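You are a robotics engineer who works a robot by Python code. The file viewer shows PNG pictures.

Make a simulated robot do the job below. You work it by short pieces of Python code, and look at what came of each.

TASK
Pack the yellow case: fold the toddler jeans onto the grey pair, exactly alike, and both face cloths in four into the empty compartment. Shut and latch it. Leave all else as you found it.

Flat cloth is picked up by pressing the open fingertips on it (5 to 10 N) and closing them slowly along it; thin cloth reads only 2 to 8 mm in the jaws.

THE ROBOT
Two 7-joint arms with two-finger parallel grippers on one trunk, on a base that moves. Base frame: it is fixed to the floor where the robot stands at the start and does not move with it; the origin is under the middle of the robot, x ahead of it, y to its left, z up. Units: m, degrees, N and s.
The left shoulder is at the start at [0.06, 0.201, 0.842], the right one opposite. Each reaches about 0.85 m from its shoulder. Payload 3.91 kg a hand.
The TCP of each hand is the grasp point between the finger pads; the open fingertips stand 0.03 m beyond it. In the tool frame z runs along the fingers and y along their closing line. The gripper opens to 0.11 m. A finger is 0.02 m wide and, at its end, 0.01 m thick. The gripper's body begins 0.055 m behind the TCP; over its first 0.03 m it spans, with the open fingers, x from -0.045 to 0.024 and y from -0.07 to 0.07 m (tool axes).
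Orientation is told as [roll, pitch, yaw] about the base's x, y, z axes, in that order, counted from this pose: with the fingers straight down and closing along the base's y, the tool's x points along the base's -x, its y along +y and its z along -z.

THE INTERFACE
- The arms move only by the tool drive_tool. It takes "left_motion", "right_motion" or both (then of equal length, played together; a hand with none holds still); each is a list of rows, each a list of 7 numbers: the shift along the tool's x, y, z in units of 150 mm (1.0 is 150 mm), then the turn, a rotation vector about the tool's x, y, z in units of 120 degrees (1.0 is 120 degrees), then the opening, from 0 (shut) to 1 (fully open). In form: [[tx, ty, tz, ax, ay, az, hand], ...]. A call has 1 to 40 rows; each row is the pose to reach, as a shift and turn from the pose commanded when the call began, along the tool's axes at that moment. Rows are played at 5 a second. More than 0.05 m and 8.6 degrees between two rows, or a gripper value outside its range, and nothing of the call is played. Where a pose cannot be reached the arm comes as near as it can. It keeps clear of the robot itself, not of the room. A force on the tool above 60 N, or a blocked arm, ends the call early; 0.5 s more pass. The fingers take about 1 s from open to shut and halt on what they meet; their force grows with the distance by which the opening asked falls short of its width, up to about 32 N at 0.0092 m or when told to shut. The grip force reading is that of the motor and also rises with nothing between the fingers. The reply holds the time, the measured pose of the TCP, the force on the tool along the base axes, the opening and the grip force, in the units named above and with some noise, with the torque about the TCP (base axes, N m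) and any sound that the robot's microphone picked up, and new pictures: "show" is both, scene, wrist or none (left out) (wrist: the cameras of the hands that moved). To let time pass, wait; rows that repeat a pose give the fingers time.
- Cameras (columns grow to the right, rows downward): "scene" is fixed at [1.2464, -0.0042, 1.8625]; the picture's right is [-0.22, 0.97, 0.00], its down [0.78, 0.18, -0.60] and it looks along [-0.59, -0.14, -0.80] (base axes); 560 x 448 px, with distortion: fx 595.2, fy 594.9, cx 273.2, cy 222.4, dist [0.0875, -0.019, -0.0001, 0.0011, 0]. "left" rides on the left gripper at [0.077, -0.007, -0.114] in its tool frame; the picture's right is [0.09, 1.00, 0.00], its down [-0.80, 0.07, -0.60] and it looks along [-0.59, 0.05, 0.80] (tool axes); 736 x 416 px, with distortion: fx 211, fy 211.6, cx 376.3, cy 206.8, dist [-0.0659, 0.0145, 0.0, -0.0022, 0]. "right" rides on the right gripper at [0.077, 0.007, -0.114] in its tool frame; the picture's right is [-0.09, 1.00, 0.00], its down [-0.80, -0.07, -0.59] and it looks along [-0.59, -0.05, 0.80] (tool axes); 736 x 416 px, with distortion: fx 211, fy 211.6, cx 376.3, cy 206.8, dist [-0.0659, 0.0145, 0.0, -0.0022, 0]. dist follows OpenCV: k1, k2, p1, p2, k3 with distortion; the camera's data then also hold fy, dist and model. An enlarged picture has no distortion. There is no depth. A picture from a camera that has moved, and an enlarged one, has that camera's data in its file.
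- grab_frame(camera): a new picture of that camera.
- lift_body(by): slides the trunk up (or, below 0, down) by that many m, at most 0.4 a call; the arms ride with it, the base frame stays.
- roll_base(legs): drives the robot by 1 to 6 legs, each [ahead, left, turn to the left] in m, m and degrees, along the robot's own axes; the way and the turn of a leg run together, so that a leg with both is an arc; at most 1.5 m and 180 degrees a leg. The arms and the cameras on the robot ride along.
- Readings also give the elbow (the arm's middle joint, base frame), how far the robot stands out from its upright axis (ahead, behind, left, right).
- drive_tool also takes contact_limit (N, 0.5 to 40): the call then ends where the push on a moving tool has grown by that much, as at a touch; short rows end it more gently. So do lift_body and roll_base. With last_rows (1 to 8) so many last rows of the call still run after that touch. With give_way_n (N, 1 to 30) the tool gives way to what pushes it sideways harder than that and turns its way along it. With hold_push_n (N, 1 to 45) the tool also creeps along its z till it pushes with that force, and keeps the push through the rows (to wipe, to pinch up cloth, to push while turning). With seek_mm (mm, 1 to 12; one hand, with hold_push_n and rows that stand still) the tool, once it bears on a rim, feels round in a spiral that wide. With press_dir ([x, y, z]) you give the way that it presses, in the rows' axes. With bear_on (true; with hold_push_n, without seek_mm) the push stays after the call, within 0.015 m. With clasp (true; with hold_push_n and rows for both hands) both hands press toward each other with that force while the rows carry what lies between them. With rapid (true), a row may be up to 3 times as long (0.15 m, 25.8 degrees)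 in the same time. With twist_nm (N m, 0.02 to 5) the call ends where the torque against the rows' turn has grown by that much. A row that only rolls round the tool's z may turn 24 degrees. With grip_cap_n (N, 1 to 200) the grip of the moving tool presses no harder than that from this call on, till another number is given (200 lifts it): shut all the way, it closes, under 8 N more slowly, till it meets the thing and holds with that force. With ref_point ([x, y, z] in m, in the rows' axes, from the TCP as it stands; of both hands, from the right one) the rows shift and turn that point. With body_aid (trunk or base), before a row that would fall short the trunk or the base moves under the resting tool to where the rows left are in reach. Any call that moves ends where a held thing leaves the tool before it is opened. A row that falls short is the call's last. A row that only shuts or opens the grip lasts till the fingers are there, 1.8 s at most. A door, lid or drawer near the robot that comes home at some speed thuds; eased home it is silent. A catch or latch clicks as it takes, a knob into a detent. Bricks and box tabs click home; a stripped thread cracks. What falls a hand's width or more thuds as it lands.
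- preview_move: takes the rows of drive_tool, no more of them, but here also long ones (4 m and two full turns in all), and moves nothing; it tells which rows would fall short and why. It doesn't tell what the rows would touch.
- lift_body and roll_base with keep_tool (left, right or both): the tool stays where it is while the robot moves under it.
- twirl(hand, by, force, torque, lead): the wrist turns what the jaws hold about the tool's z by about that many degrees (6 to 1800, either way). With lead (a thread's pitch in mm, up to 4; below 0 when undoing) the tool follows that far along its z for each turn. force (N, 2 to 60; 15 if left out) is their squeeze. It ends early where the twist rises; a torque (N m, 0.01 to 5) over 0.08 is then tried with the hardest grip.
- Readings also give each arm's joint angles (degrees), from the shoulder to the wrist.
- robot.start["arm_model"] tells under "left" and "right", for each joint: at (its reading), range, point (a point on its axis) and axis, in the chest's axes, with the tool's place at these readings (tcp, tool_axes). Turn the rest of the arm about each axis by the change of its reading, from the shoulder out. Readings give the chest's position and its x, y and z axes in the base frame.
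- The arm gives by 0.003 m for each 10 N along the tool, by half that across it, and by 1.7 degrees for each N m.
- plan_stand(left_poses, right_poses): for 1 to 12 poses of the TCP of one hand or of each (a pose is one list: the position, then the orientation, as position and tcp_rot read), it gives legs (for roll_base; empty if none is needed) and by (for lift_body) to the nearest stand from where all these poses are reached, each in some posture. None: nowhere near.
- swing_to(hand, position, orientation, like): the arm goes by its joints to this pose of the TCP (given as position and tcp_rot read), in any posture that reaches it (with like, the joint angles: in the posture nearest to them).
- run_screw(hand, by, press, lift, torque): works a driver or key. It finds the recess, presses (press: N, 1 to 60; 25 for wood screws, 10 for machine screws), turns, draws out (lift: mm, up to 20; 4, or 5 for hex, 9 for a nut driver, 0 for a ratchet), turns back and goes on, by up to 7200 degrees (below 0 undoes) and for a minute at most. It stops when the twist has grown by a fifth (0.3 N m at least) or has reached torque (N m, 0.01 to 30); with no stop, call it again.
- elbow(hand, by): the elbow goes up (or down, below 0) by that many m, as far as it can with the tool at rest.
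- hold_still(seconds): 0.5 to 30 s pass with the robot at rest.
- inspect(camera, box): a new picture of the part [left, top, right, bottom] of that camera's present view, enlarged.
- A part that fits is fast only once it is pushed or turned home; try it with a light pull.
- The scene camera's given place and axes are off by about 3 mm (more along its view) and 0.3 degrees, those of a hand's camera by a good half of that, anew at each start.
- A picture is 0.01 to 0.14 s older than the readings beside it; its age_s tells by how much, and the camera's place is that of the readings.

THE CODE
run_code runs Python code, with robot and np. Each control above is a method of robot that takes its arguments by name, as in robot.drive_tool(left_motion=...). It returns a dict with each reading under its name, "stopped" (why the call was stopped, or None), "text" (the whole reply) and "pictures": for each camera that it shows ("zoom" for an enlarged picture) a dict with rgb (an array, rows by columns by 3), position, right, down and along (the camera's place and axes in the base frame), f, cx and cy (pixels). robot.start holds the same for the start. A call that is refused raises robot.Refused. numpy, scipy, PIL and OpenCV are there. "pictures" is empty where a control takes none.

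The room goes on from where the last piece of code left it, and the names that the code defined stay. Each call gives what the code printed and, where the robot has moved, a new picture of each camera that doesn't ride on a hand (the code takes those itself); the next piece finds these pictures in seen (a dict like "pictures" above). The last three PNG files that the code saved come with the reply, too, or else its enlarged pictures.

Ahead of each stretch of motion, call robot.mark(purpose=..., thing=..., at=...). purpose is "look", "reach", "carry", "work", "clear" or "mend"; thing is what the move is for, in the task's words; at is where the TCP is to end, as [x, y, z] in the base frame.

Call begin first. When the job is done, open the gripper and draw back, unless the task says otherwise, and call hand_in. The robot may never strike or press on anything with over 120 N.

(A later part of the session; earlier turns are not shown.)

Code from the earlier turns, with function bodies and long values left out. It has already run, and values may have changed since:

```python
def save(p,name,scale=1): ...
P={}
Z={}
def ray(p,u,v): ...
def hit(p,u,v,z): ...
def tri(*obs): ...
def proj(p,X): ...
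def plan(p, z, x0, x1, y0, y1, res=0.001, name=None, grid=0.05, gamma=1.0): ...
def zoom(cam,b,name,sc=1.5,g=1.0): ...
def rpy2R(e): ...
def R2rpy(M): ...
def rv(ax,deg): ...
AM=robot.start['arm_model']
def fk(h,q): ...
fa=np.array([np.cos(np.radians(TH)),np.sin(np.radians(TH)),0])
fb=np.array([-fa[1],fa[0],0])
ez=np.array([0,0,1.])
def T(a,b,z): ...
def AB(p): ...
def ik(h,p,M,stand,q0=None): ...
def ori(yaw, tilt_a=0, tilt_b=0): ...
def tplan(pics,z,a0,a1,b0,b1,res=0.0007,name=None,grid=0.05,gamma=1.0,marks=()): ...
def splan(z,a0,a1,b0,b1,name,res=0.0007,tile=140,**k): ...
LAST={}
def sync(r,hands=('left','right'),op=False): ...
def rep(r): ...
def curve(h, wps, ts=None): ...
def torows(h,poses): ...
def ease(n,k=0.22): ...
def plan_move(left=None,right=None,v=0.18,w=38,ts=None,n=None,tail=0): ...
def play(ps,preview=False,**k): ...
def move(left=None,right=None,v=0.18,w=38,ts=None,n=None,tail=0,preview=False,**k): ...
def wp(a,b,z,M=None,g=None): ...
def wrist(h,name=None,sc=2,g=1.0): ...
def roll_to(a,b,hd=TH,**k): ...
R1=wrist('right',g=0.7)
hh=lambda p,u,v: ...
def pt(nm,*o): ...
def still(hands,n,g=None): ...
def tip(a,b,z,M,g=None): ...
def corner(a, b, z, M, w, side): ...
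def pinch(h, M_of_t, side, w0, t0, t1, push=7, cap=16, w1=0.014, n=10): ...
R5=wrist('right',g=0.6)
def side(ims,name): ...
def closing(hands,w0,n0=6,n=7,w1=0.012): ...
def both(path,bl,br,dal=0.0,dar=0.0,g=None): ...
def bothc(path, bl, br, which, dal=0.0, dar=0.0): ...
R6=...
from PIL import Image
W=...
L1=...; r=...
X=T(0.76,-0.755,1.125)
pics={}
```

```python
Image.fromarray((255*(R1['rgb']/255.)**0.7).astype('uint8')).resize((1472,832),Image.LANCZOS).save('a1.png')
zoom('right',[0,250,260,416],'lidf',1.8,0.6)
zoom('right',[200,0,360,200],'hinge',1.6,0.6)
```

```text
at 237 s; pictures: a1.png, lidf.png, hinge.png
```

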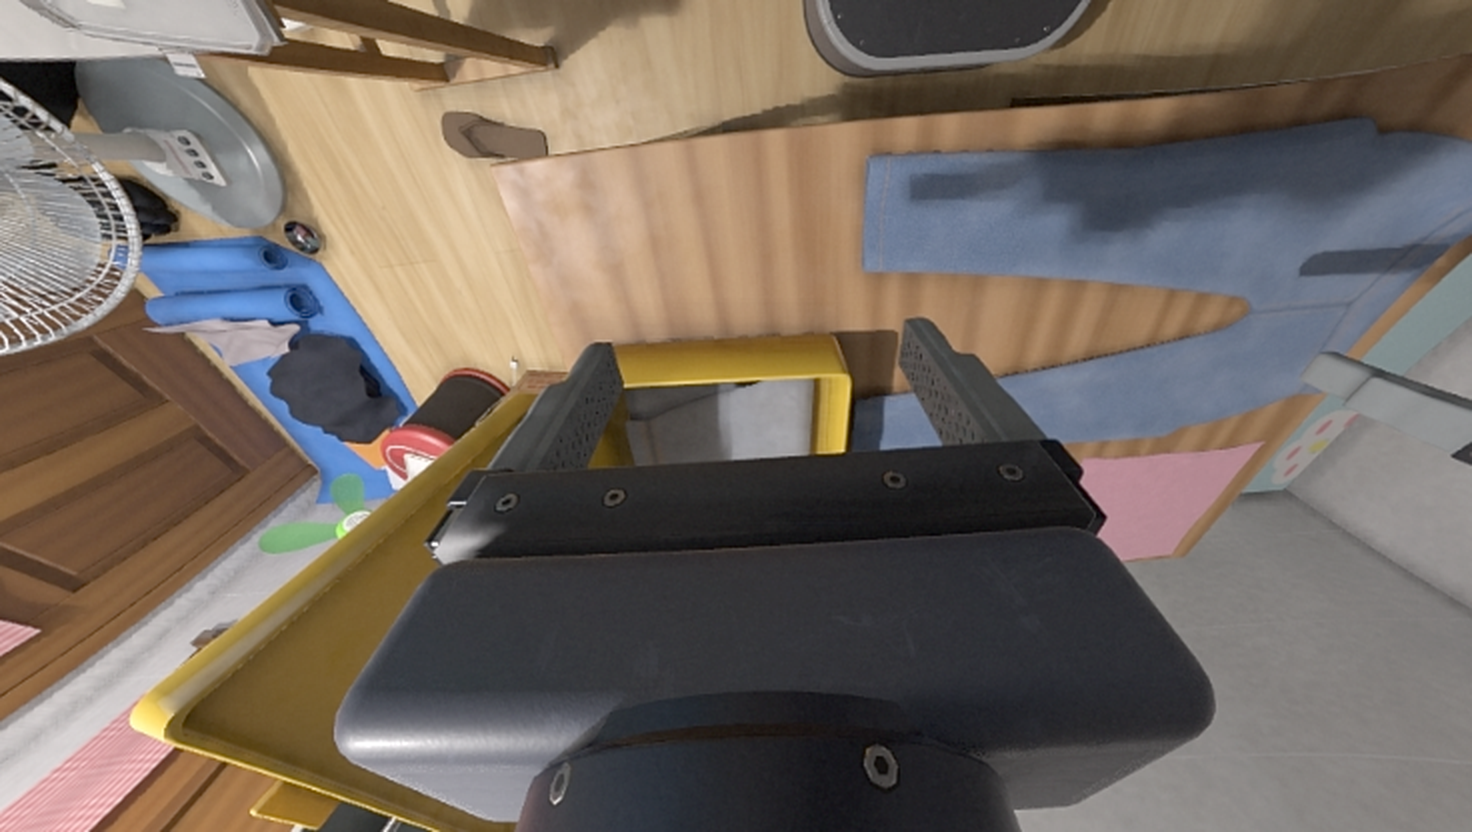

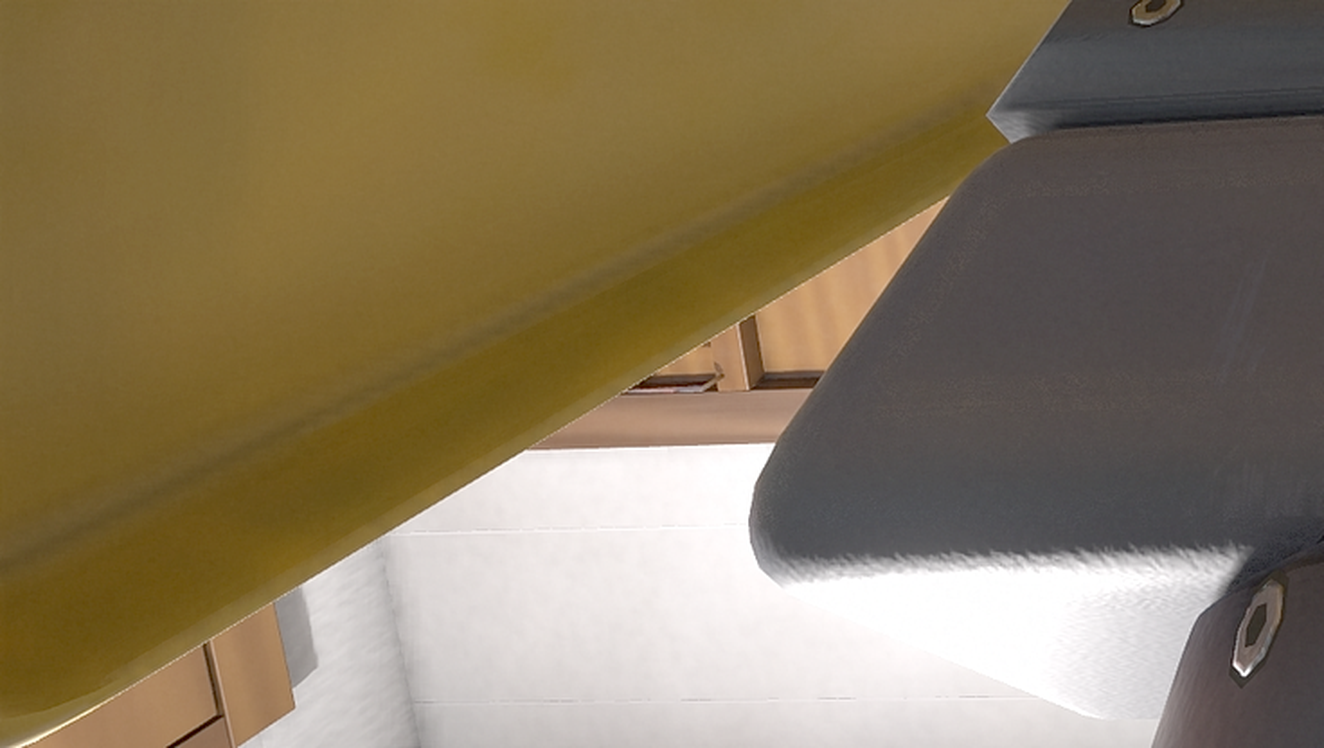

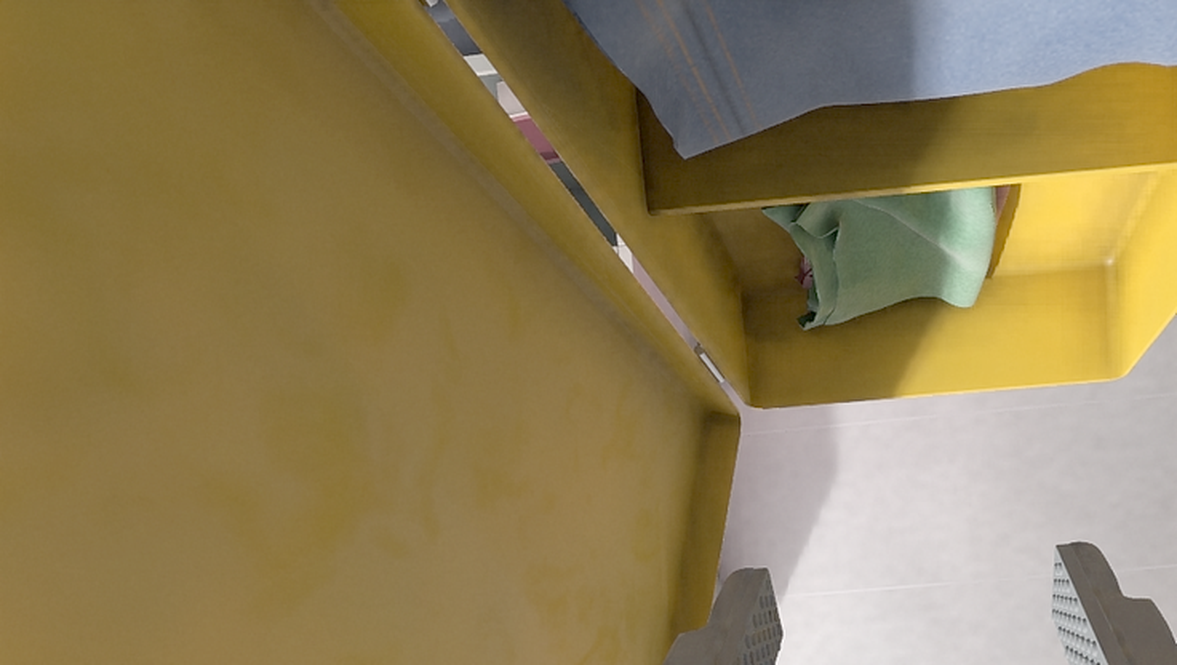

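```python
im=Image.fromarray((255*(R1['rgb']/255.)**0.6).astype('uint8')).crop((50,330,250,416)).resize((1400,602),Image.BICUBIC);im.save('a1.png')
CZ=Z['case'];HZ=Z['hinge']
# far hinge ends
h1=pt('far hinge near end',(CZ,40/1.5,424/1.5),(HZ,700/1.6,348/1.6))
h2=pt('far hinge far end',(CZ,14/1.5,483/1.5),(HZ,722/1.6,380/1.6))
for nm,(u,v) in dict(nh1=(187,108),nh2=(168,151)).items(): print(nm,AB(hit(CZ,u/1.5,v/1.5,h1[2])))
pt('far front corner',(CZ,408/1.5,648/1.5),(HZ,1122/1.6,377/1.6))
pt('div back top',(CZ,116/1.5,335/1.5),(HZ,652/1.6,214/1.6))
pt('lid near top corner rim',(R1,168/2,738/2),(Z['lidf'],5/1.8,745/1.8))
```

```text
far hinge near end [ 0.8563 -0.6592  0.8658] [0.0049, 0.0049]
far hinge far end [ 0.8959 -0.6595  0.8679] [0.0042, 0.0042]
nh1 [ 0.6102 -0.6554  0.8658]
nh2 [ 0.6473 -0.6561  0.8658]
far front corner [ 0.9611 -0.3949  0.8658] [0.0033, 0.0033]
div back top [ 0.7792 -0.6486  0.8411] [0.0035, 0.0035]
lid near top corner rim [ 0.5542 -0.7173  1.1229] [0.0004, 0.0004]
at 237 s; pictures: a1.png
```

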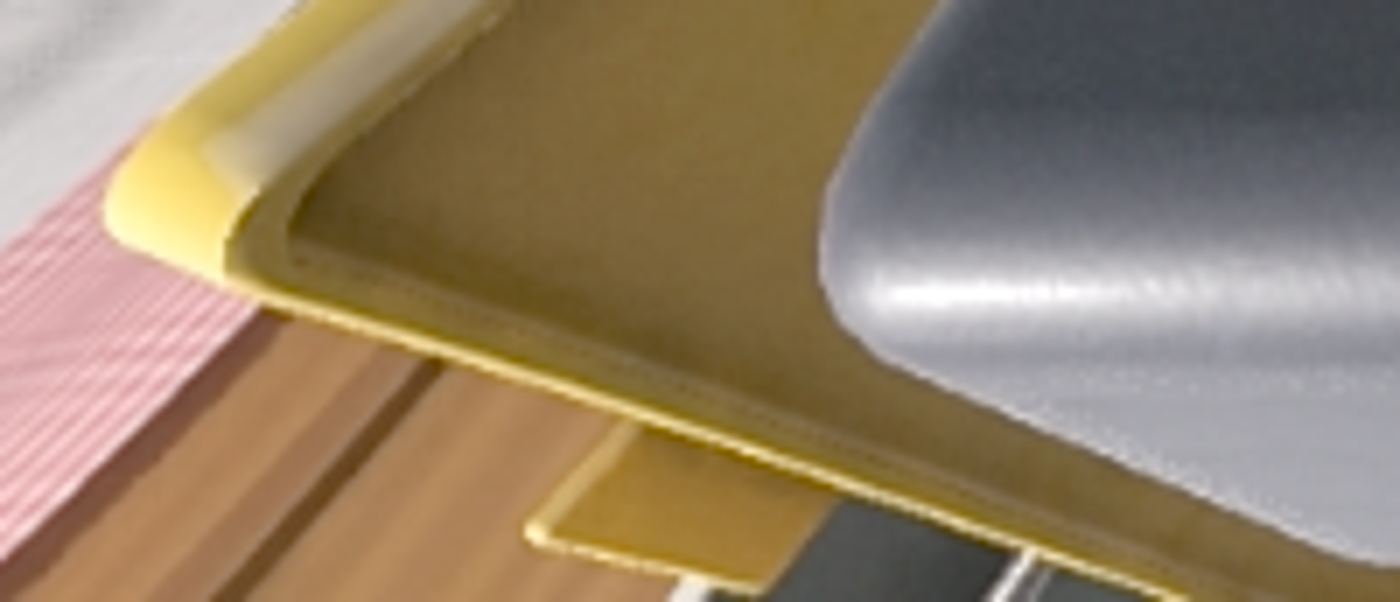

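```python
CY=-1.6  # case yaw against the table axes
ha=rv(ez,CY)@fa;hb=rv(ez,CY)@fb
H0=T(0.555,-0.6535,0.8655)
def lidax(ang): return np.cos(np.radians(ang))*hb+np.sin(np.radians(ang))*ez, -np.sin(np.radians(ang))*hb+np.cos(np.radians(ang))*ez
def L(s,r,n,ang):
    u,nn=lidax(ang);return H0+s*ha+r*u+n*nn
def inL(x,ang):
    u,nn=lidax(ang);d=x-H0;return np.round([d@ha,d@u,d@nn],4)
def hitL(p,uu,vv,n,ang):
    o,d=ray(p,uu,vv);u,nn=lidax(ang);return inL(o+d*((H0+n*nn-o)@nn)/(d@nn),ang)
for n in (0.0,0.01,0.02):
    print(n,[hitL(R1,50+x/7,330+y/7,n,104) for x,y in [(525,535),(762,590),(630,422),(838,500),(1030,555),(1000,598)]])
print('rim',[hitL(R1,50+x/7,330+y/7,0,104) for x,y in [(225,260),(430,350),(630,420),(838,497),(1180,598),(250,195),(400,70)]])
print('rim now',[hitL(Z['lidf'],x/1.8,y/1.8,0,104) for x,y in [(100,700),(400,525),(700,345),(940,200)]])
print('rim now',[hitL(HZ,x/1.6,y/1.6,0,104) for x,y in [(740,420),(715,580),(425,5),(615,250)]])
print('outer',[hitL(R1,50+x/7,330+y/7,0.022,104) for x,y in [(105,215),(140,135),(290,5)]])
for k in ('latch2','latch3'):
    Image.fromarray((255*(Z[k]['rgb']/255.)**0.7).astype('uint8')).resize((Z[k]['rgb'].shape[1]*2,Z[k]['rgb'].shape[0]*2),Image.LANCZOS).save(k+'.png');print(AB(np.array(Z[k]['position'])))
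```

```text
0.0 [array([ 0.0652,  0.2795, -0.    ]), array([ 0.1121,  0.2795, -0.    ]), array([0.0655, 0.2674, 0.    ]), array([0.1132, 0.2684, 0.    ]), array([ 0.1669,  0.2673, -0.    ]), array([ 0.1667,  0.2735, -0.    ])]
0.01 [array([0.0749, 0.2804, 0.01  ]), array([0.1235, 0.2804, 0.01  ]), array([0.0753, 0.2678, 0.01  ]), array([0.1247, 0.2688, 0.01  ]), array([0.1803, 0.2677, 0.01  ]), array([0.1801, 0.2742, 0.01  ])]
0.02 [array([0.0846, 0.2813, 0.02  ]), array([0.135 , 0.2813, 0.02  ]), array([0.085 , 0.2683, 0.02  ]), array([0.1362, 0.2693, 0.02  ]), array([0.1938, 0.2682, 0.02  ]), array([0.1936, 0.2748, 0.02  ])]
rim [array([-0.0019,  0.2644,  0.    ]), array([ 0.0297,  0.2666, -0.    ]), array([ 0.0653,  0.2672, -0.    ]), array([ 0.1127,  0.2681, -0.    ]), array([0.2203, 0.2662, 0.    ]), array([-0.0067,  0.2593, -0.    ]), array([-0.0067,  0.2457, -0.    ])]
rim now [array([ 0.0071,  0.2671, -0.    ]), array([0.0295, 0.2676, 0.    ]), array([ 0.0653,  0.2674, -0.    ]), array([ 0.1144,  0.267 , -0.    ])]
rim now [array([ 0.4095,  0.0021, -0.    ]), array([ 0.405 ,  0.1197, -0.    ]), array([ 0.1039, -0.006 , -0.    ]), array([ 0.2114, -0.005 , -0.    ])]
outer [array([-0.0021,  0.2643,  0.022 ]), array([-0.0081,  0.2578,  0.022 ]), array([-0.0099,  0.2437,  0.022 ])]
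[ 0.7081 -0.3604  0.9645]
[ 0.7669 -0.3655  0.9457]
at 237 s; pictures: latch2.png, latch3.png
```

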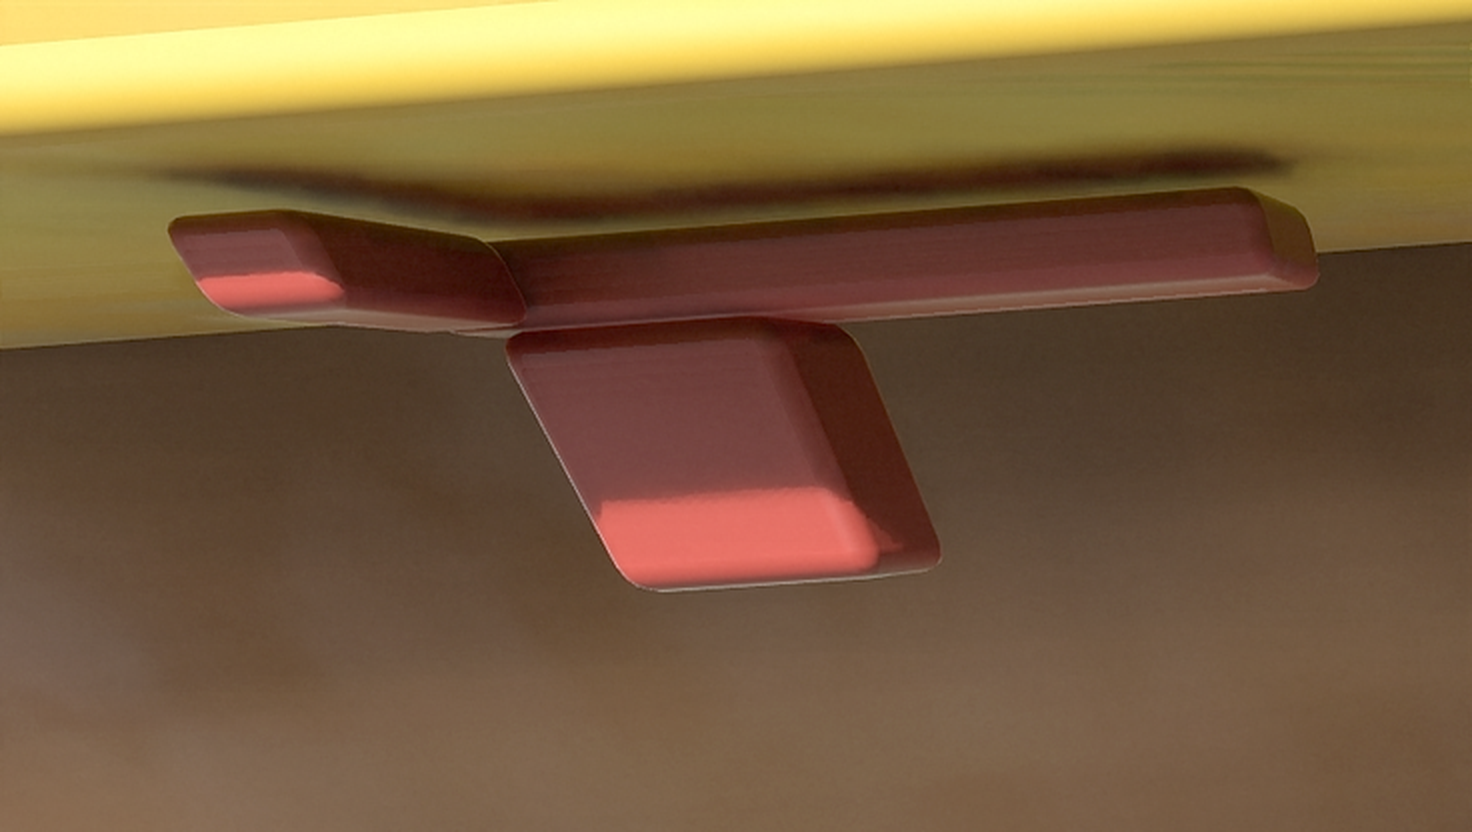

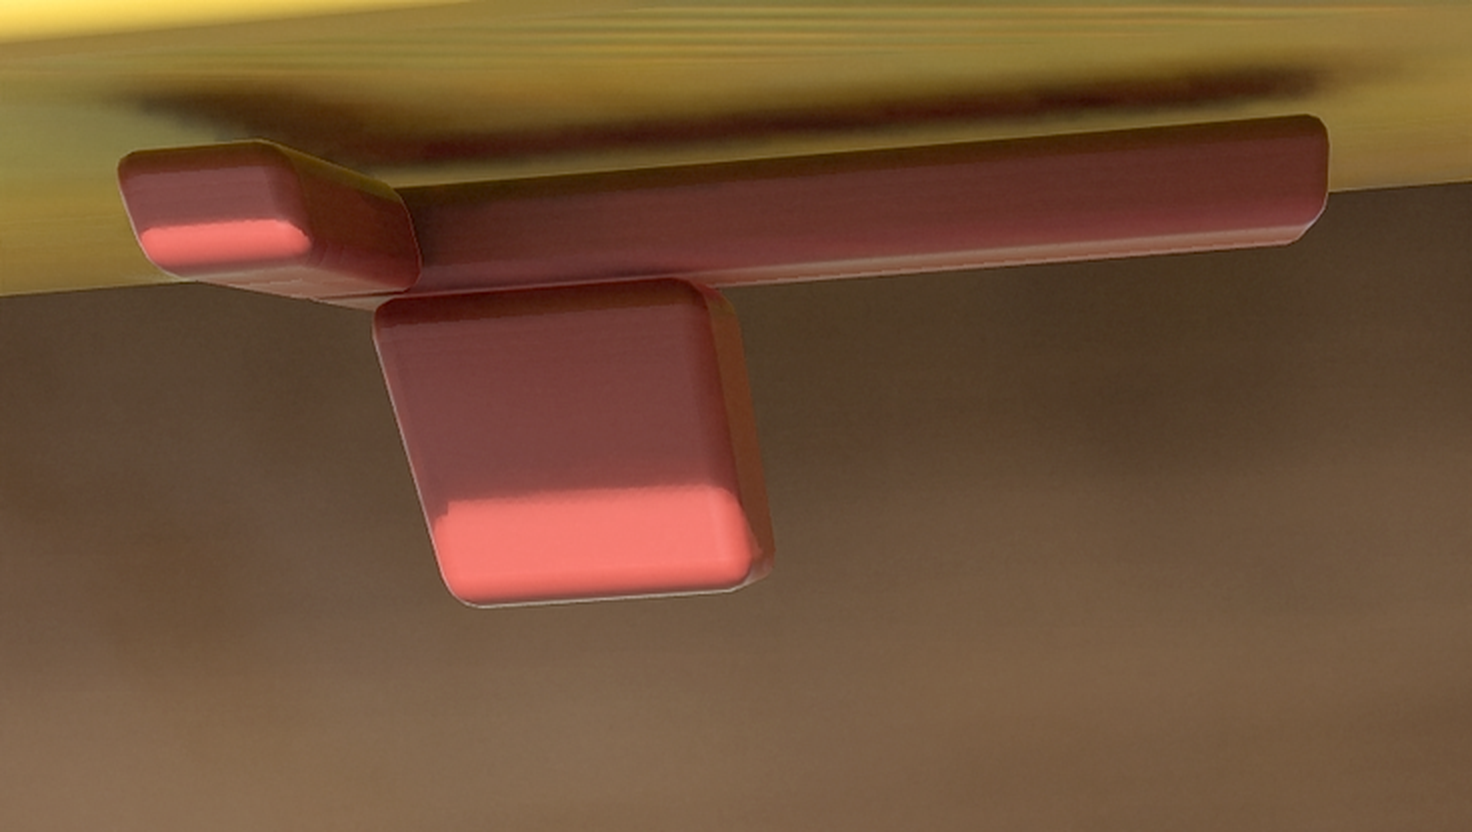

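```python
A2,A3=Z['latch2'],Z['latch3']
F={'knob top out far':((628,582),(452,598)),'knob top out near':((878,565),(752,580)),'knob top in far':((508,342),(375,312)),'knob top in near':((785,325),(705,285)),'knob bot out near':((940,560),(775,562)),'bar top near in':((1255,192),(1328,118)),'bar top near out':((1275,272),(1328,212)),'prong top far in':((168,222),(118,158)),'prong top near out':((345,300),(310,250)),'prong root near out':((527,318),(420,280))}
for k,(p2,p3) in F.items():
    x=pt(k,(A2,p2[0]/2,p2[1]/2),(A3,p3[0]/2,p3[1]/2));print('      ',inL(x,0))
def lidM(ang,phi):
    u,nn=lidax(ang);z=np.sin(np.radians(phi))*ha-np.cos(np.radians(phi))*u;y=-nn;return np.stack([np.cross(y,z),y,z],1)
stand=(0.102,-0.194,6.1,LAST['chest position'][2]);print(LAST['chest position'],LAST.get('right_elbow'))
for phi in (35,45,55,65):
    q=LAST['right_joint angles'];print('phi',phi)
    for ang in (104,80,55,30,0):
        M=lidM(ang,phi);p=L(0.11,0.279,0.018,ang)-0.03*M[:,2]
        q,e=ik('right',p,M,stand,q);print('  ',ang,np.round(q),round(e,1))
print(AM['right']['range'])
```

```text
knob top out far [ 0.8134 -0.3602  0.8367] [0.0001, 0.0001]
       [ 0.2501  0.3004 -0.0288]
knob top out near [ 0.7919 -0.3595  0.8369] [0.0002, 0.0002]
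       [ 0.2286  0.3005 -0.0286]
knob top in far [ 0.8128 -0.3758  0.836 ] [0.0001, 0.0001]
       [ 0.25    0.2848 -0.0295]
knob top in near [ 0.7914 -0.3751  0.8354] [0.0, 0.0]
       [ 0.2286  0.2849 -0.0301]
knob bot out near [ 0.7919 -0.3596  0.8281] [0.0002, 0.0002]
       [ 0.2286  0.3004 -0.0374]
bar top near in [ 0.7523 -0.379   0.8368] [0.0, 0.0]
       [ 0.1896  0.2799 -0.0287]
bar top near out [ 0.7523 -0.3747  0.8373] [0.0001, 0.0001]
       [ 0.1895  0.2842 -0.0282]
prong top far in [ 0.8167 -0.3814  0.8526] [0.0, 0.0]
       [ 0.254   0.2793 -0.0129]
prong top near out [ 0.8082 -0.3769  0.8529] [0.0001, 0.0001]
       [ 0.2453  0.2836 -0.0126]
prong root near out [ 0.8083 -0.3768  0.8386] [0.0, 0.0]
       [ 0.2455  0.2837 -0.0269]
[0.1262, -0.1817, 0.9806] [0.222, -0.489, 1.299]
phi 35
   104 [ 22.  34. -45.  27.  47.  92. -38.] 0.0
   80 [-25.  16. -49.  66.  -2.  60. -25.] 0.0
   55 [-56.  21. -57.  88. -43.  50.  10.] 0.0
   30 [-63.  47. -57.  98. -62.  49.  38.] 0.0
   0 [-54.  79. -43.  93. -75.  68.  59.] 0.0
phi 45
   104 [ 12.  27. -51.  47.  52.  78. -48.] 0.0
   80 [-31.   9. -52.  77.  -2.  45. -27.] 0.0
   55 [-59.  14. -57.  97. -58.  40.  21.] 0.0
   30 [-64.  41. -56. 107. -81.  43.  54.] 0.0
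   0 [-51.  74. -37. 102. -93.  68.  71.] 0.0
phi 55
   104 [  7.  22. -53.  61.  59.  66. -58.] 0.0
   80 [-39.   4. -59.  86.   1.  31. -33.] 0.0
   55 [-75.  15. -77. 105. -69.  23.  32.] 0.0
   30 [ -69.   42.  -64.  115. -103.   33.   75.] 0.0
   0 [ -48.   70.  -35.  110. -109.   70.   81.] 0.0
phi 65
   104 [  7.  17. -48.  72.  68.  56. -70.] 0.0
   80 [-10.  -0. -30.  94.  17.  18. -50.] 0.0
   55 [ -24.    2.  -20.  112.   72.  -26. -120.] 0.0
   30 [ -31.   23.  -17.  121.   51.  -56. -104.] 0.0
   0 [ -29.   60.  -16.  117.   47.  -86. -101.] 0.0
[[-129.0, 129.0], [-84.0, 118.0], [-147.0, 147.0], [2.0, 152.0], [-164.0, 164.0], [-115.0, 115.0], [-172.0, 172.0]]
at 237 s; pictures: none, as the robot has not moved
```

```python
fb0=hit(R1,150/2,150/2,0.05);print('fan base',AB(fb0))
o,d=ray(R1,140/2,240/2)
for t in (0.4,0.6,0.8,1.0): print('cage edge ray',AB(o+d*t))
PHI=47
M=lidM(104,PHI);tipG=L(0.11,0.279,0.018,104)
pre=tipG-0.055*M[:,2]
print(AB(pre))
W=[tip(0.625,-0.59,1.125,ori(0,53,4),0.06),tip(0.615,-0.68,1.18,lidM(100,50),0.045),(pre-0.03*M[:,2],M,0.036/0.11)]
r=move(right=W,preview=True)
```

```text
fan base [ 0.2865 -1.8646  0.05  ]
cage edge ray [ 0.3831 -0.7758  0.9527]
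cage edge ray [ 0.3935 -0.9404  0.8396]
cage edge ray [ 0.4038 -1.105   0.7265]
cage edge ray [ 0.4142 -1.2696  0.6134]
[ 0.6221 -0.7494  1.1683]
preview 11 rows: every row is in reach
at 237 s; pictures: scene
```

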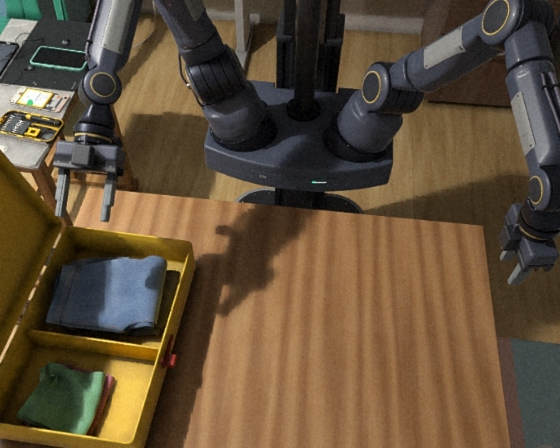

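```python
def handpts(p,M,g):
    w=g*0.11/2;P_=[]
    for sx in (-0.01,0.01):
        for sy in (-1,1):
            for zz in (0.03,0.0,-0.03,-0.055):
                P_.append([sx,sy*w,zz]);P_.append([sx,sy*(w+(0.01 if zz>0 else 0.018)),zz])
    for sx in (-0.045,0.024):
        for sy in np.linspace(-0.07,0.07,8):
            for zz in (-0.055,-0.085,-0.12): P_.append([sx,sy,zz])
    for sx in (0.06,0.10):
        for sy in (-0.025,0,0.025):
            for zz in (-0.10,-0.135): P_.append([sx,sy,zz])
    return p+np.array(P_)@M.T
def dlid(X,ang):
    u,nn=lidax(ang);d=X-H0;c=np.stack([d@ha,d@u,d@nn],1)
    lo=np.array([-0.008,0,0]);hi=np.array([0.41,0.272,0.023])
    return np.linalg.norm(np.maximum(0,np.maximum(lo-c,c-hi)),axis=1).min()
rows=plan_move(None,W,0.18,38,None,None,0)['right']
cl=[round(dlid(handpts(*x),104),3) for x in rows];print(cl)
if min(cl)>0.02:
    robot.mark(purpose='reach',thing='lid of the yellow case',at=[float(x) for x in tipG-0.03*M[:,2]])
    r=move(right=W)
    L2=wrist('right','r1.png',g=0.7)
    u=proj(L2,tipG)[0];print(u)
    zoom('right',[int(u[0]-80),int(u[1]-45),int(u[0]+80),int(u[1]+45)],'tab2',2,0.7)
```

```text
[np.float64(0.086), np.float64(0.084), np.float64(0.077), np.float64(0.065), np.float64(0.055), np.float64(0.058), np.float64(0.046), np.float64(0.038), np.float64(0.039), np.float64(0.039), np.float64(0.037)]
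t 239.6 stopped None
  left abz [0.5912 0.2288 0.961 ] rpy [-0.6, 0.1, -74.4] F [-0.1, 0.1, 0.3] w 0.0405 gf 0.0 q [24.5, 25.4, 9.1, 75.2, -24.0, 75.6, -91.7]
  right abz [ 0.598  -0.755   1.1885] rpy [20.2, -45.3, -10.4] F [1.7, 2.0, -1.5] w 0.0364 gf 0.0 q [10.1, 20.5, -55.4, 50.0, 52.7, 81.6, -50.0]
   ["right joints allow a turn about the tool's z of: [220.0, -120.0]", 'stops so far: 2']
[377.3534 150.0086]
at 240 s; pictures: scene, r1.png, tab2.png
```

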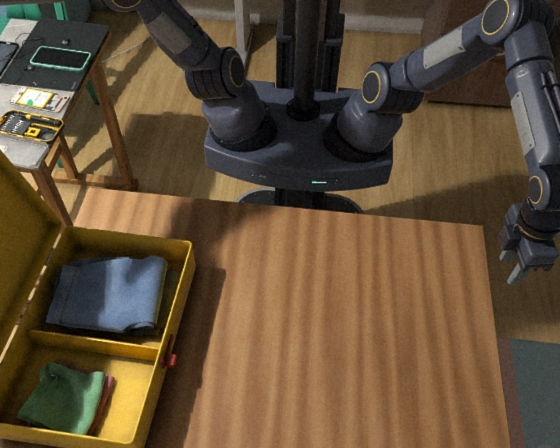

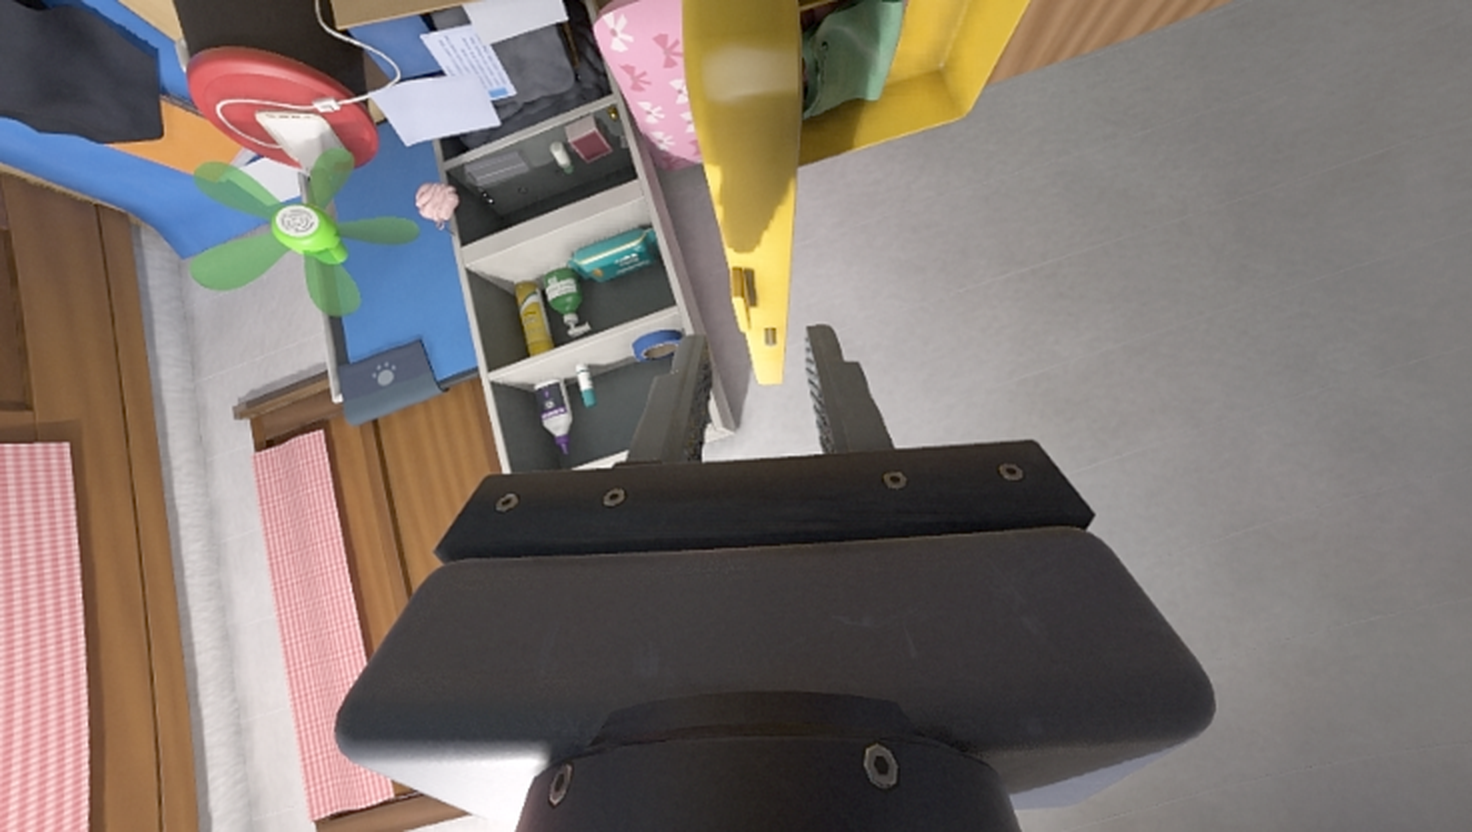

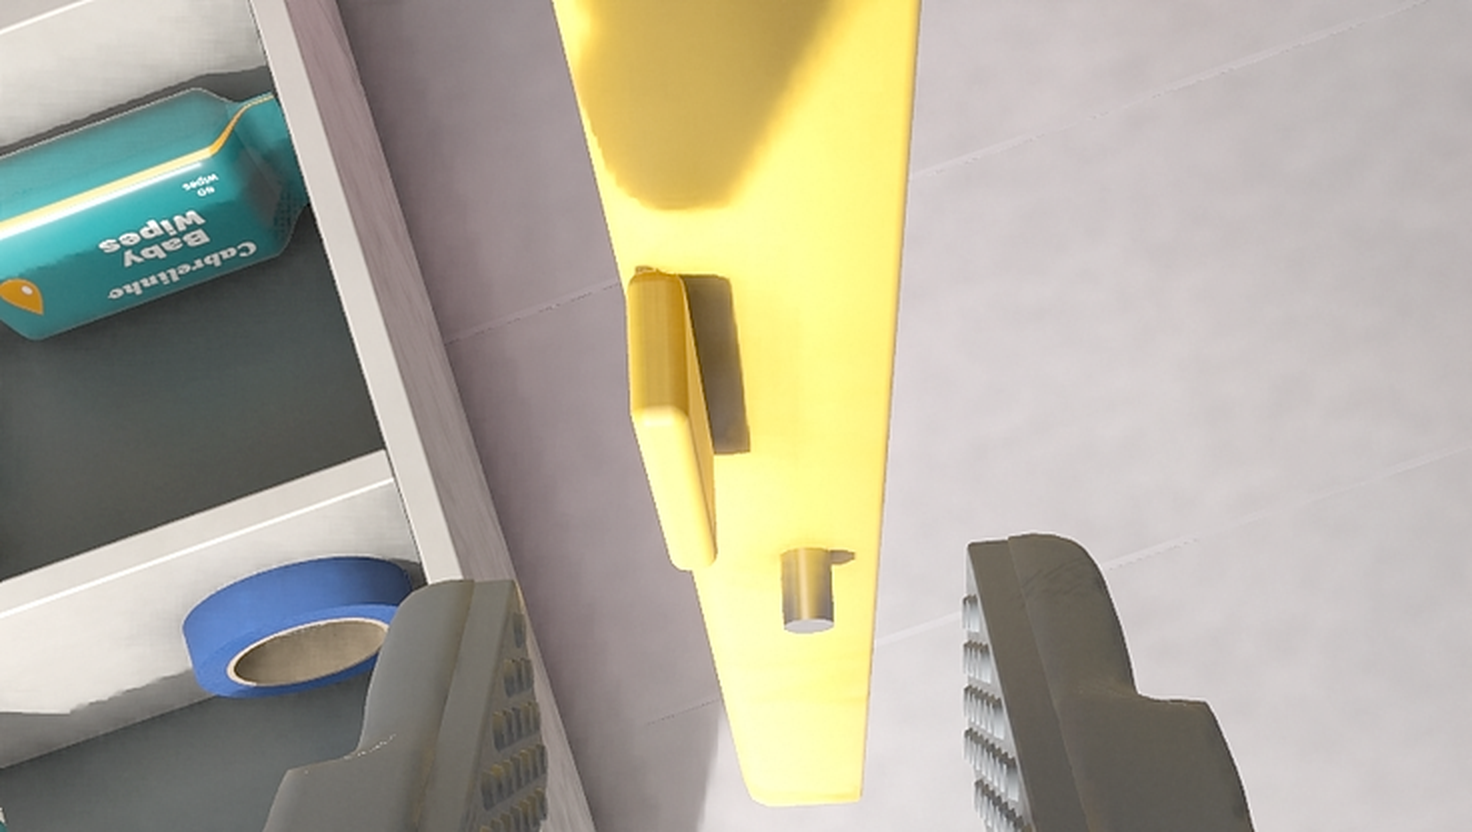

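```python
TZ=Z['tab2']
x=pt('tab near outer',(R1,125.6,406.4),(TZ,680/2,415/2));print(inL(x,104))
x=pt('tab far outer',(R1,158.9,414.3),(TZ,710/2,565/2));print(inL(x,104))
def hitR(p,uu,vv,r_,ang):
    o,d=ray(p,uu,vv);u,nn=lidax(ang);return inL(o+d*((H0+r_*u-o)@u)/(d@u),ang)
for nm,(a_,b_) in dict(root_in=(682,275),root_out=(630,277),root_far=(714,452),pin_root=(806,556),rim1=(918,20),rim2=(890,420),rim_far=(860,798),top1=(558,20),top2=(620,270),top_far=(750,800)).items():
    print(nm,hitR(TZ,a_/2,b_/2,0.2675,104))
for r_ in (0.278,0.282,0.286): print(r_,hitR(TZ,808/2,626/2,r_,104),hitR(TZ,658/2,418/2,r_,104),hitR(TZ,692/2,565/2,r_,104))
# hinge seen by the hand camera in stored pictures
for k,v in pics.items():
    if AB(np.array(v['position']))[2]<1.5:
        for nm,X in (('farh',T(0.876,-0.659,0.866)),('nearh',T(0.63,-0.655,0.866))):
            d=X-v['position']
            if d@v['along']>0.02:
                u=proj(v,X)[0];h,w=v['rgb'].shape[:2]
                if 0<u[0]<w and 0<u[1]<(h*0.55 if 'dist' in v else h): print(k,nm,u.round(),round(np.linalg.norm(d),2),AB(np.array(v['position'])))
```

```text
tab near outer [ 0.6429 -0.7476  1.1346] [0.002, 0.002]
[0.0905 0.2833 0.0238]
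tab far outer [ 0.6934 -0.7493  1.1344] [0.0016, 0.0016]
[0.141  0.2831 0.0241]
root_in [0.097  0.2675 0.0221]
root_out [0.0964 0.2675 0.0275]
root_far [0.1475 0.2675 0.0223]
pin_root [0.1943 0.2675 0.0112]
rim1 [ 0.056   0.2675 -0.0008]
rim2 [ 0.1418  0.2675 -0.0005]
rim_far [0.4028 0.2675 0.0011]
top1 [0.0511 0.2675 0.0282]
top2 [0.0947 0.2675 0.0283]
top_far [0.3935 0.2675 0.0297]
0.278 [0.1963 0.278  0.0117] [0.1086 0.278  0.0264] [0.1611 0.278  0.0269]
0.282 [0.1821 0.282  0.0117] [0.0987 0.282  0.0257] [0.1486 0.282  0.0262]
0.286 [0.1678 0.286  0.0117] [0.0888 0.286  0.025 ] [0.1361 0.286  0.0254]
U nearh [ 75. 416.] 0.56 [ 0.2481 -0.384   1.1786]
L1 farh [313. 106.] 0.45 [ 0.4803 -0.533   1.0344]
R5 farh [144. 133.] 0.38 [ 0.6462 -0.4705  1.0974]
R6 farh [250. 220.] 0.14 [ 0.7475 -0.6155  0.9123]
Z_g2 farh [ 89. 392.] 0.45 [ 0.4803 -0.533   1.0344]
Z_under nearh [ 75. 416.] 0.56 [ 0.2481 -0.384   1.1786]
P_right farh [313. 106.] 0.45 [ 0.4803 -0.533   1.0344]
at 240 s; pictures: none, as the robot has not moved
```

```python
ims=[]
for v,(u0,v0) in ((R6,(250,220)),(R5,(144,133))):
    ims.append(Image.fromarray((255*(v['rgb']/255.)**0.7).astype('uint8')).crop((u0-50,v0-50,u0+50,v0+50)).resize((700,700),Image.BICUBIC))
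side(ims,'a1.png')
```

```text
at 240 s; pictures: a1.png
```

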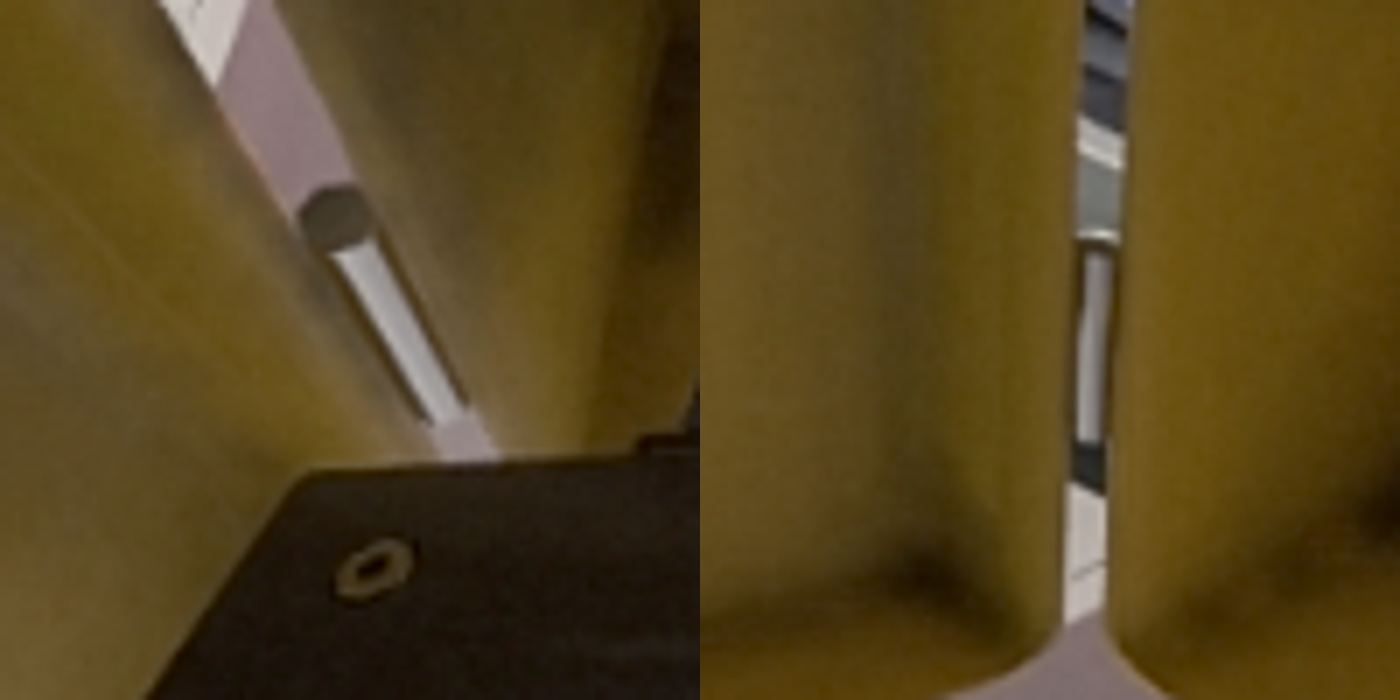

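```python
x=pt('hinge near end',(R6,200+338/7-0.5,170+218/7-0.5),(R5,94+398/7-0.5,83+250/7-0.5),(HZ,700/1.6,348/1.6));print(inL(x,0));hx=x
x=pt('hinge far end',(R6,200+446/7-0.5,170+405/7-0.5),(R5,94+388/7-0.5,83+440/7-0.5),(HZ,721/1.6,379/1.6));print(inL(x,0))
# front wall's outer top edge seen by the hand camera near the latch
for p_,pp in ((A2,[(20,132),(700,78),(1450,20)]),(A3,[(10,42),(450,3)])):
    print([inL(hit(p_,u/2,v/2,0.862),0) for u,v in pp])
print([inL(hit(L1,u/2,v/2,0.864),0) for u,v in [(1060,3),(890,215),(660,236)]])
print([inL(hit(L2,u/2,v/2,0.864),0) for u,v in [(1025,3),(970,112),(810,163)]])
```

```text
hinge near end [ 0.8526 -0.6539  0.8647] [0.0006, 0.0003, 0.0005]
[ 0.2975  0.0079 -0.0008]
hinge far end [ 0.8939 -0.6557  0.8649] [0.0008, 0.0004, 0.0011]
[ 0.3388  0.0073 -0.0006]
[array([ 0.25  ,  0.2767, -0.0035]), array([ 0.2101,  0.2769, -0.0035]), array([ 0.1677,  0.2771, -0.0035])]
[array([ 0.2519,  0.2768, -0.0035]), array([ 0.2317,  0.2769, -0.0035])]
[array([ 0.1277,  0.2764, -0.0015]), array([ 0.3927,  0.2729, -0.0015]), array([ 0.3996,  0.0175, -0.0015])]
[array([ 0.2649,  0.2743, -0.0015]), array([ 0.4008,  0.2792, -0.0015]), array([ 0.4041,  0.0593, -0.0015])]
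at 240 s; pictures: none, as the robot has not moved
```

```python
tabc=L(0.118,0.283,0.025,104)
H0=H0+0.0076*hb-0.0007*ez
A0=105.3
print(inL(tabc,A0))
nT=float(inL(tabc,A0)[2])
def lidpose(ang,g,back=0.0):
    M=lidM(ang,PHI);return (L(0.124,0.2798,nT,ang)-(0.03+back)*M[:,2],M,g/0.11)
W=[lidpose(A0,0.026,0.022),lidpose(A0,0.022,0)]
print(AB(W[-1][0]),dlid(handpts(*W[-1]),A0))
r=move(right=W,v=0.06,preview=True)
if 'every row' in r['text']:
    r=move(right=W,v=0.06,tail=1)
    L3=wrist('right','r1.png',g=0.8)
    zoom('right',[320,135,440,215],'tab3',1.6,1.0)
```

```text
[0.118  0.2862 0.0257]
[ 0.6543 -0.7527  1.1476] 0.0004864629838082779
preview 7 rows: every row is in reach
t 241.3 stopped None
  left abz [0.5913 0.2288 0.961 ] rpy [-0.6, 0.1, -74.4] F [0.2, 0.1, 0.3] w 0.0405 gf 0.0 q [24.5, 25.4, 9.1, 75.2, -24.0, 75.5, -91.7]
  right abz [ 0.6523 -0.7537  1.148 ] rpy [22.0, -44.9, -11.6] F [2.1, 1.6, -0.2] w 0.0224 gf 0.1 q [12.8, 28.7, -54.2, 47.0, 58.8, 78.3, -49.7]
   ["right joints allow a turn about the tool's z of: [220.0, -120.0]", 'stops so far: 2']
at 241 s; pictures: scene, r1.png, tab3.png
```

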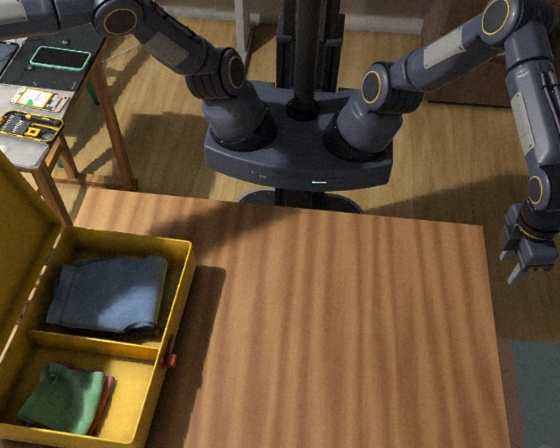

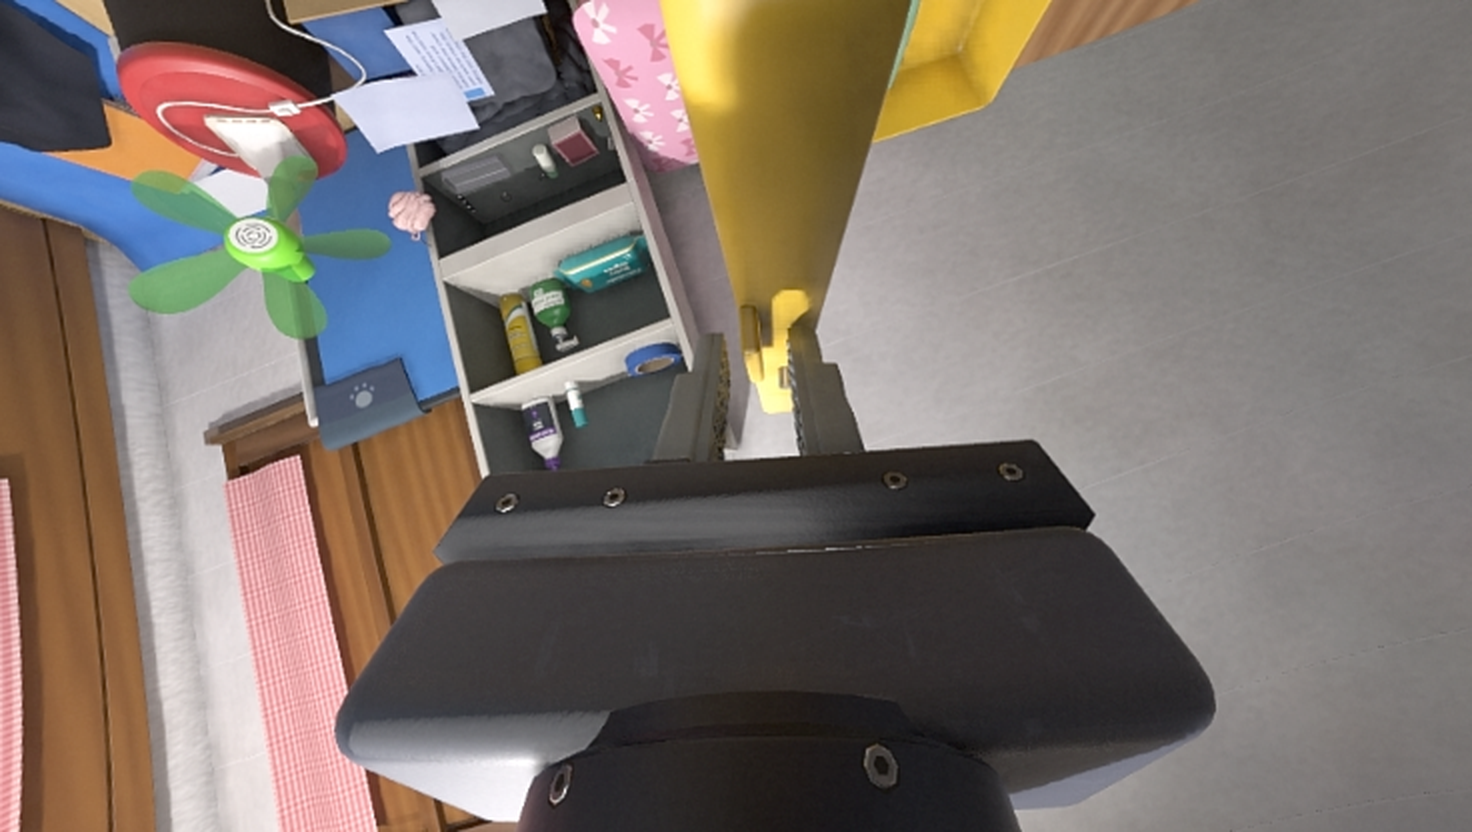

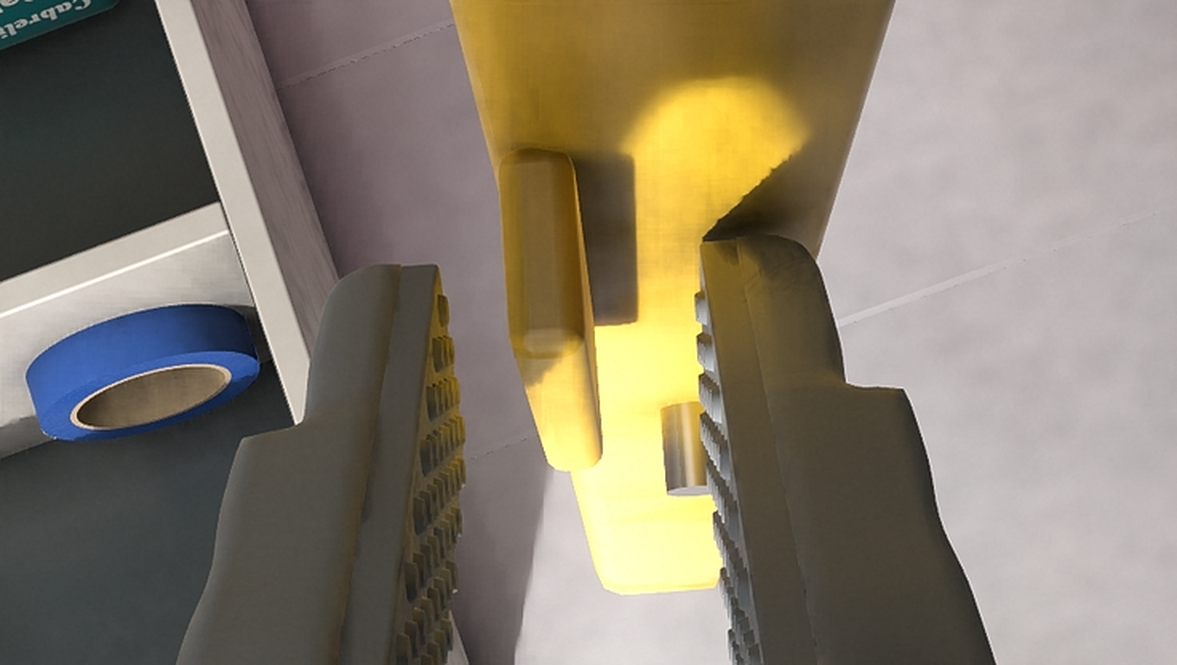

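```python
def lidpose(ang,g,back=0.0):
    M=lidM(ang,PHI);return (L(0.124,0.2808,nT,ang)-(0.03+back)*M[:,2],M,g/0.11)
angs=[104.3,102,98,93,88,83,78,73,68,63,58,53,49,46,45]
arc=[lidpose(a_,0) for a_ in angs]
full=arc+[lidpose(a_,0) for a_ in (40,35,30,25,20,15,10,5,0)]
r=play({'right':[lidpose(A0,0)]+full},preview=True)
print('lowest hand point at end',handpts(*full[-1])[:,2].min())
if 'every row' in r['text']:
    robot.mark(purpose='work',thing='lid of the yellow case',at=[float(x) for x in full[-1][0]])
    r=play({'right':[lidpose(A0,0)]},grip_cap_n=14)
    if 0.001<r['right_gripper_width']<0.008:
        r=play({'right':arc})
        print(r.get('right_elbow'))
        zoom('right',[320,135,440,215],'tab4',1.2,1.0)
```

```text
preview 25 rows: every row is in reach
lowest hand point at end 0.8205
t 243.9 stopped None
  left abz [0.5914 0.2286 0.9609] rpy [-0.6, 0.1, -74.4] F [0.0, 0.1, 0.2] w 0.0405 gf 0.1 q [24.5, 25.4, 9.1, 75.2, -24.0, 75.6, -91.7]
  right abz [ 0.6529 -0.7543  1.1484] rpy [21.7, -44.8, -11.5] F [4.4, 0.2, -1.4] w 0.0058 gf 13.2 q [12.8, 28.8, -54.2, 46.8, 58.5, 78.3, -49.5]
   ["right joints allow a turn about the tool's z of: [220.0, -120.0]", 'stops so far: 2']
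t 247.3 stopped None
  left abz [0.5914 0.2294 0.9607] rpy [-0.6, 0.0, -74.4] F [-0.6, -0.4, 0.7] w 0.0405 gf 0.0 q [24.6, 25.3, 9.1, 75.2, -24.0, 75.5, -91.7]
  right abz [ 0.6608 -0.455   1.0947] rpy [-56.0, -31.0, 41.1] F [1.5, -3.2, -6.0] w 0.0058 gf 12.9 q [-74.6, 53.2, -95.3, 102.2, 6.9, 18.7, -22.3]
   ["right joints allow a turn about the tool's z of: [240.0, -210.0]", 'stops so far: 2']
[0.259, -0.193, 1.261]
at 247 s; pictures: scene, tab4.png
```

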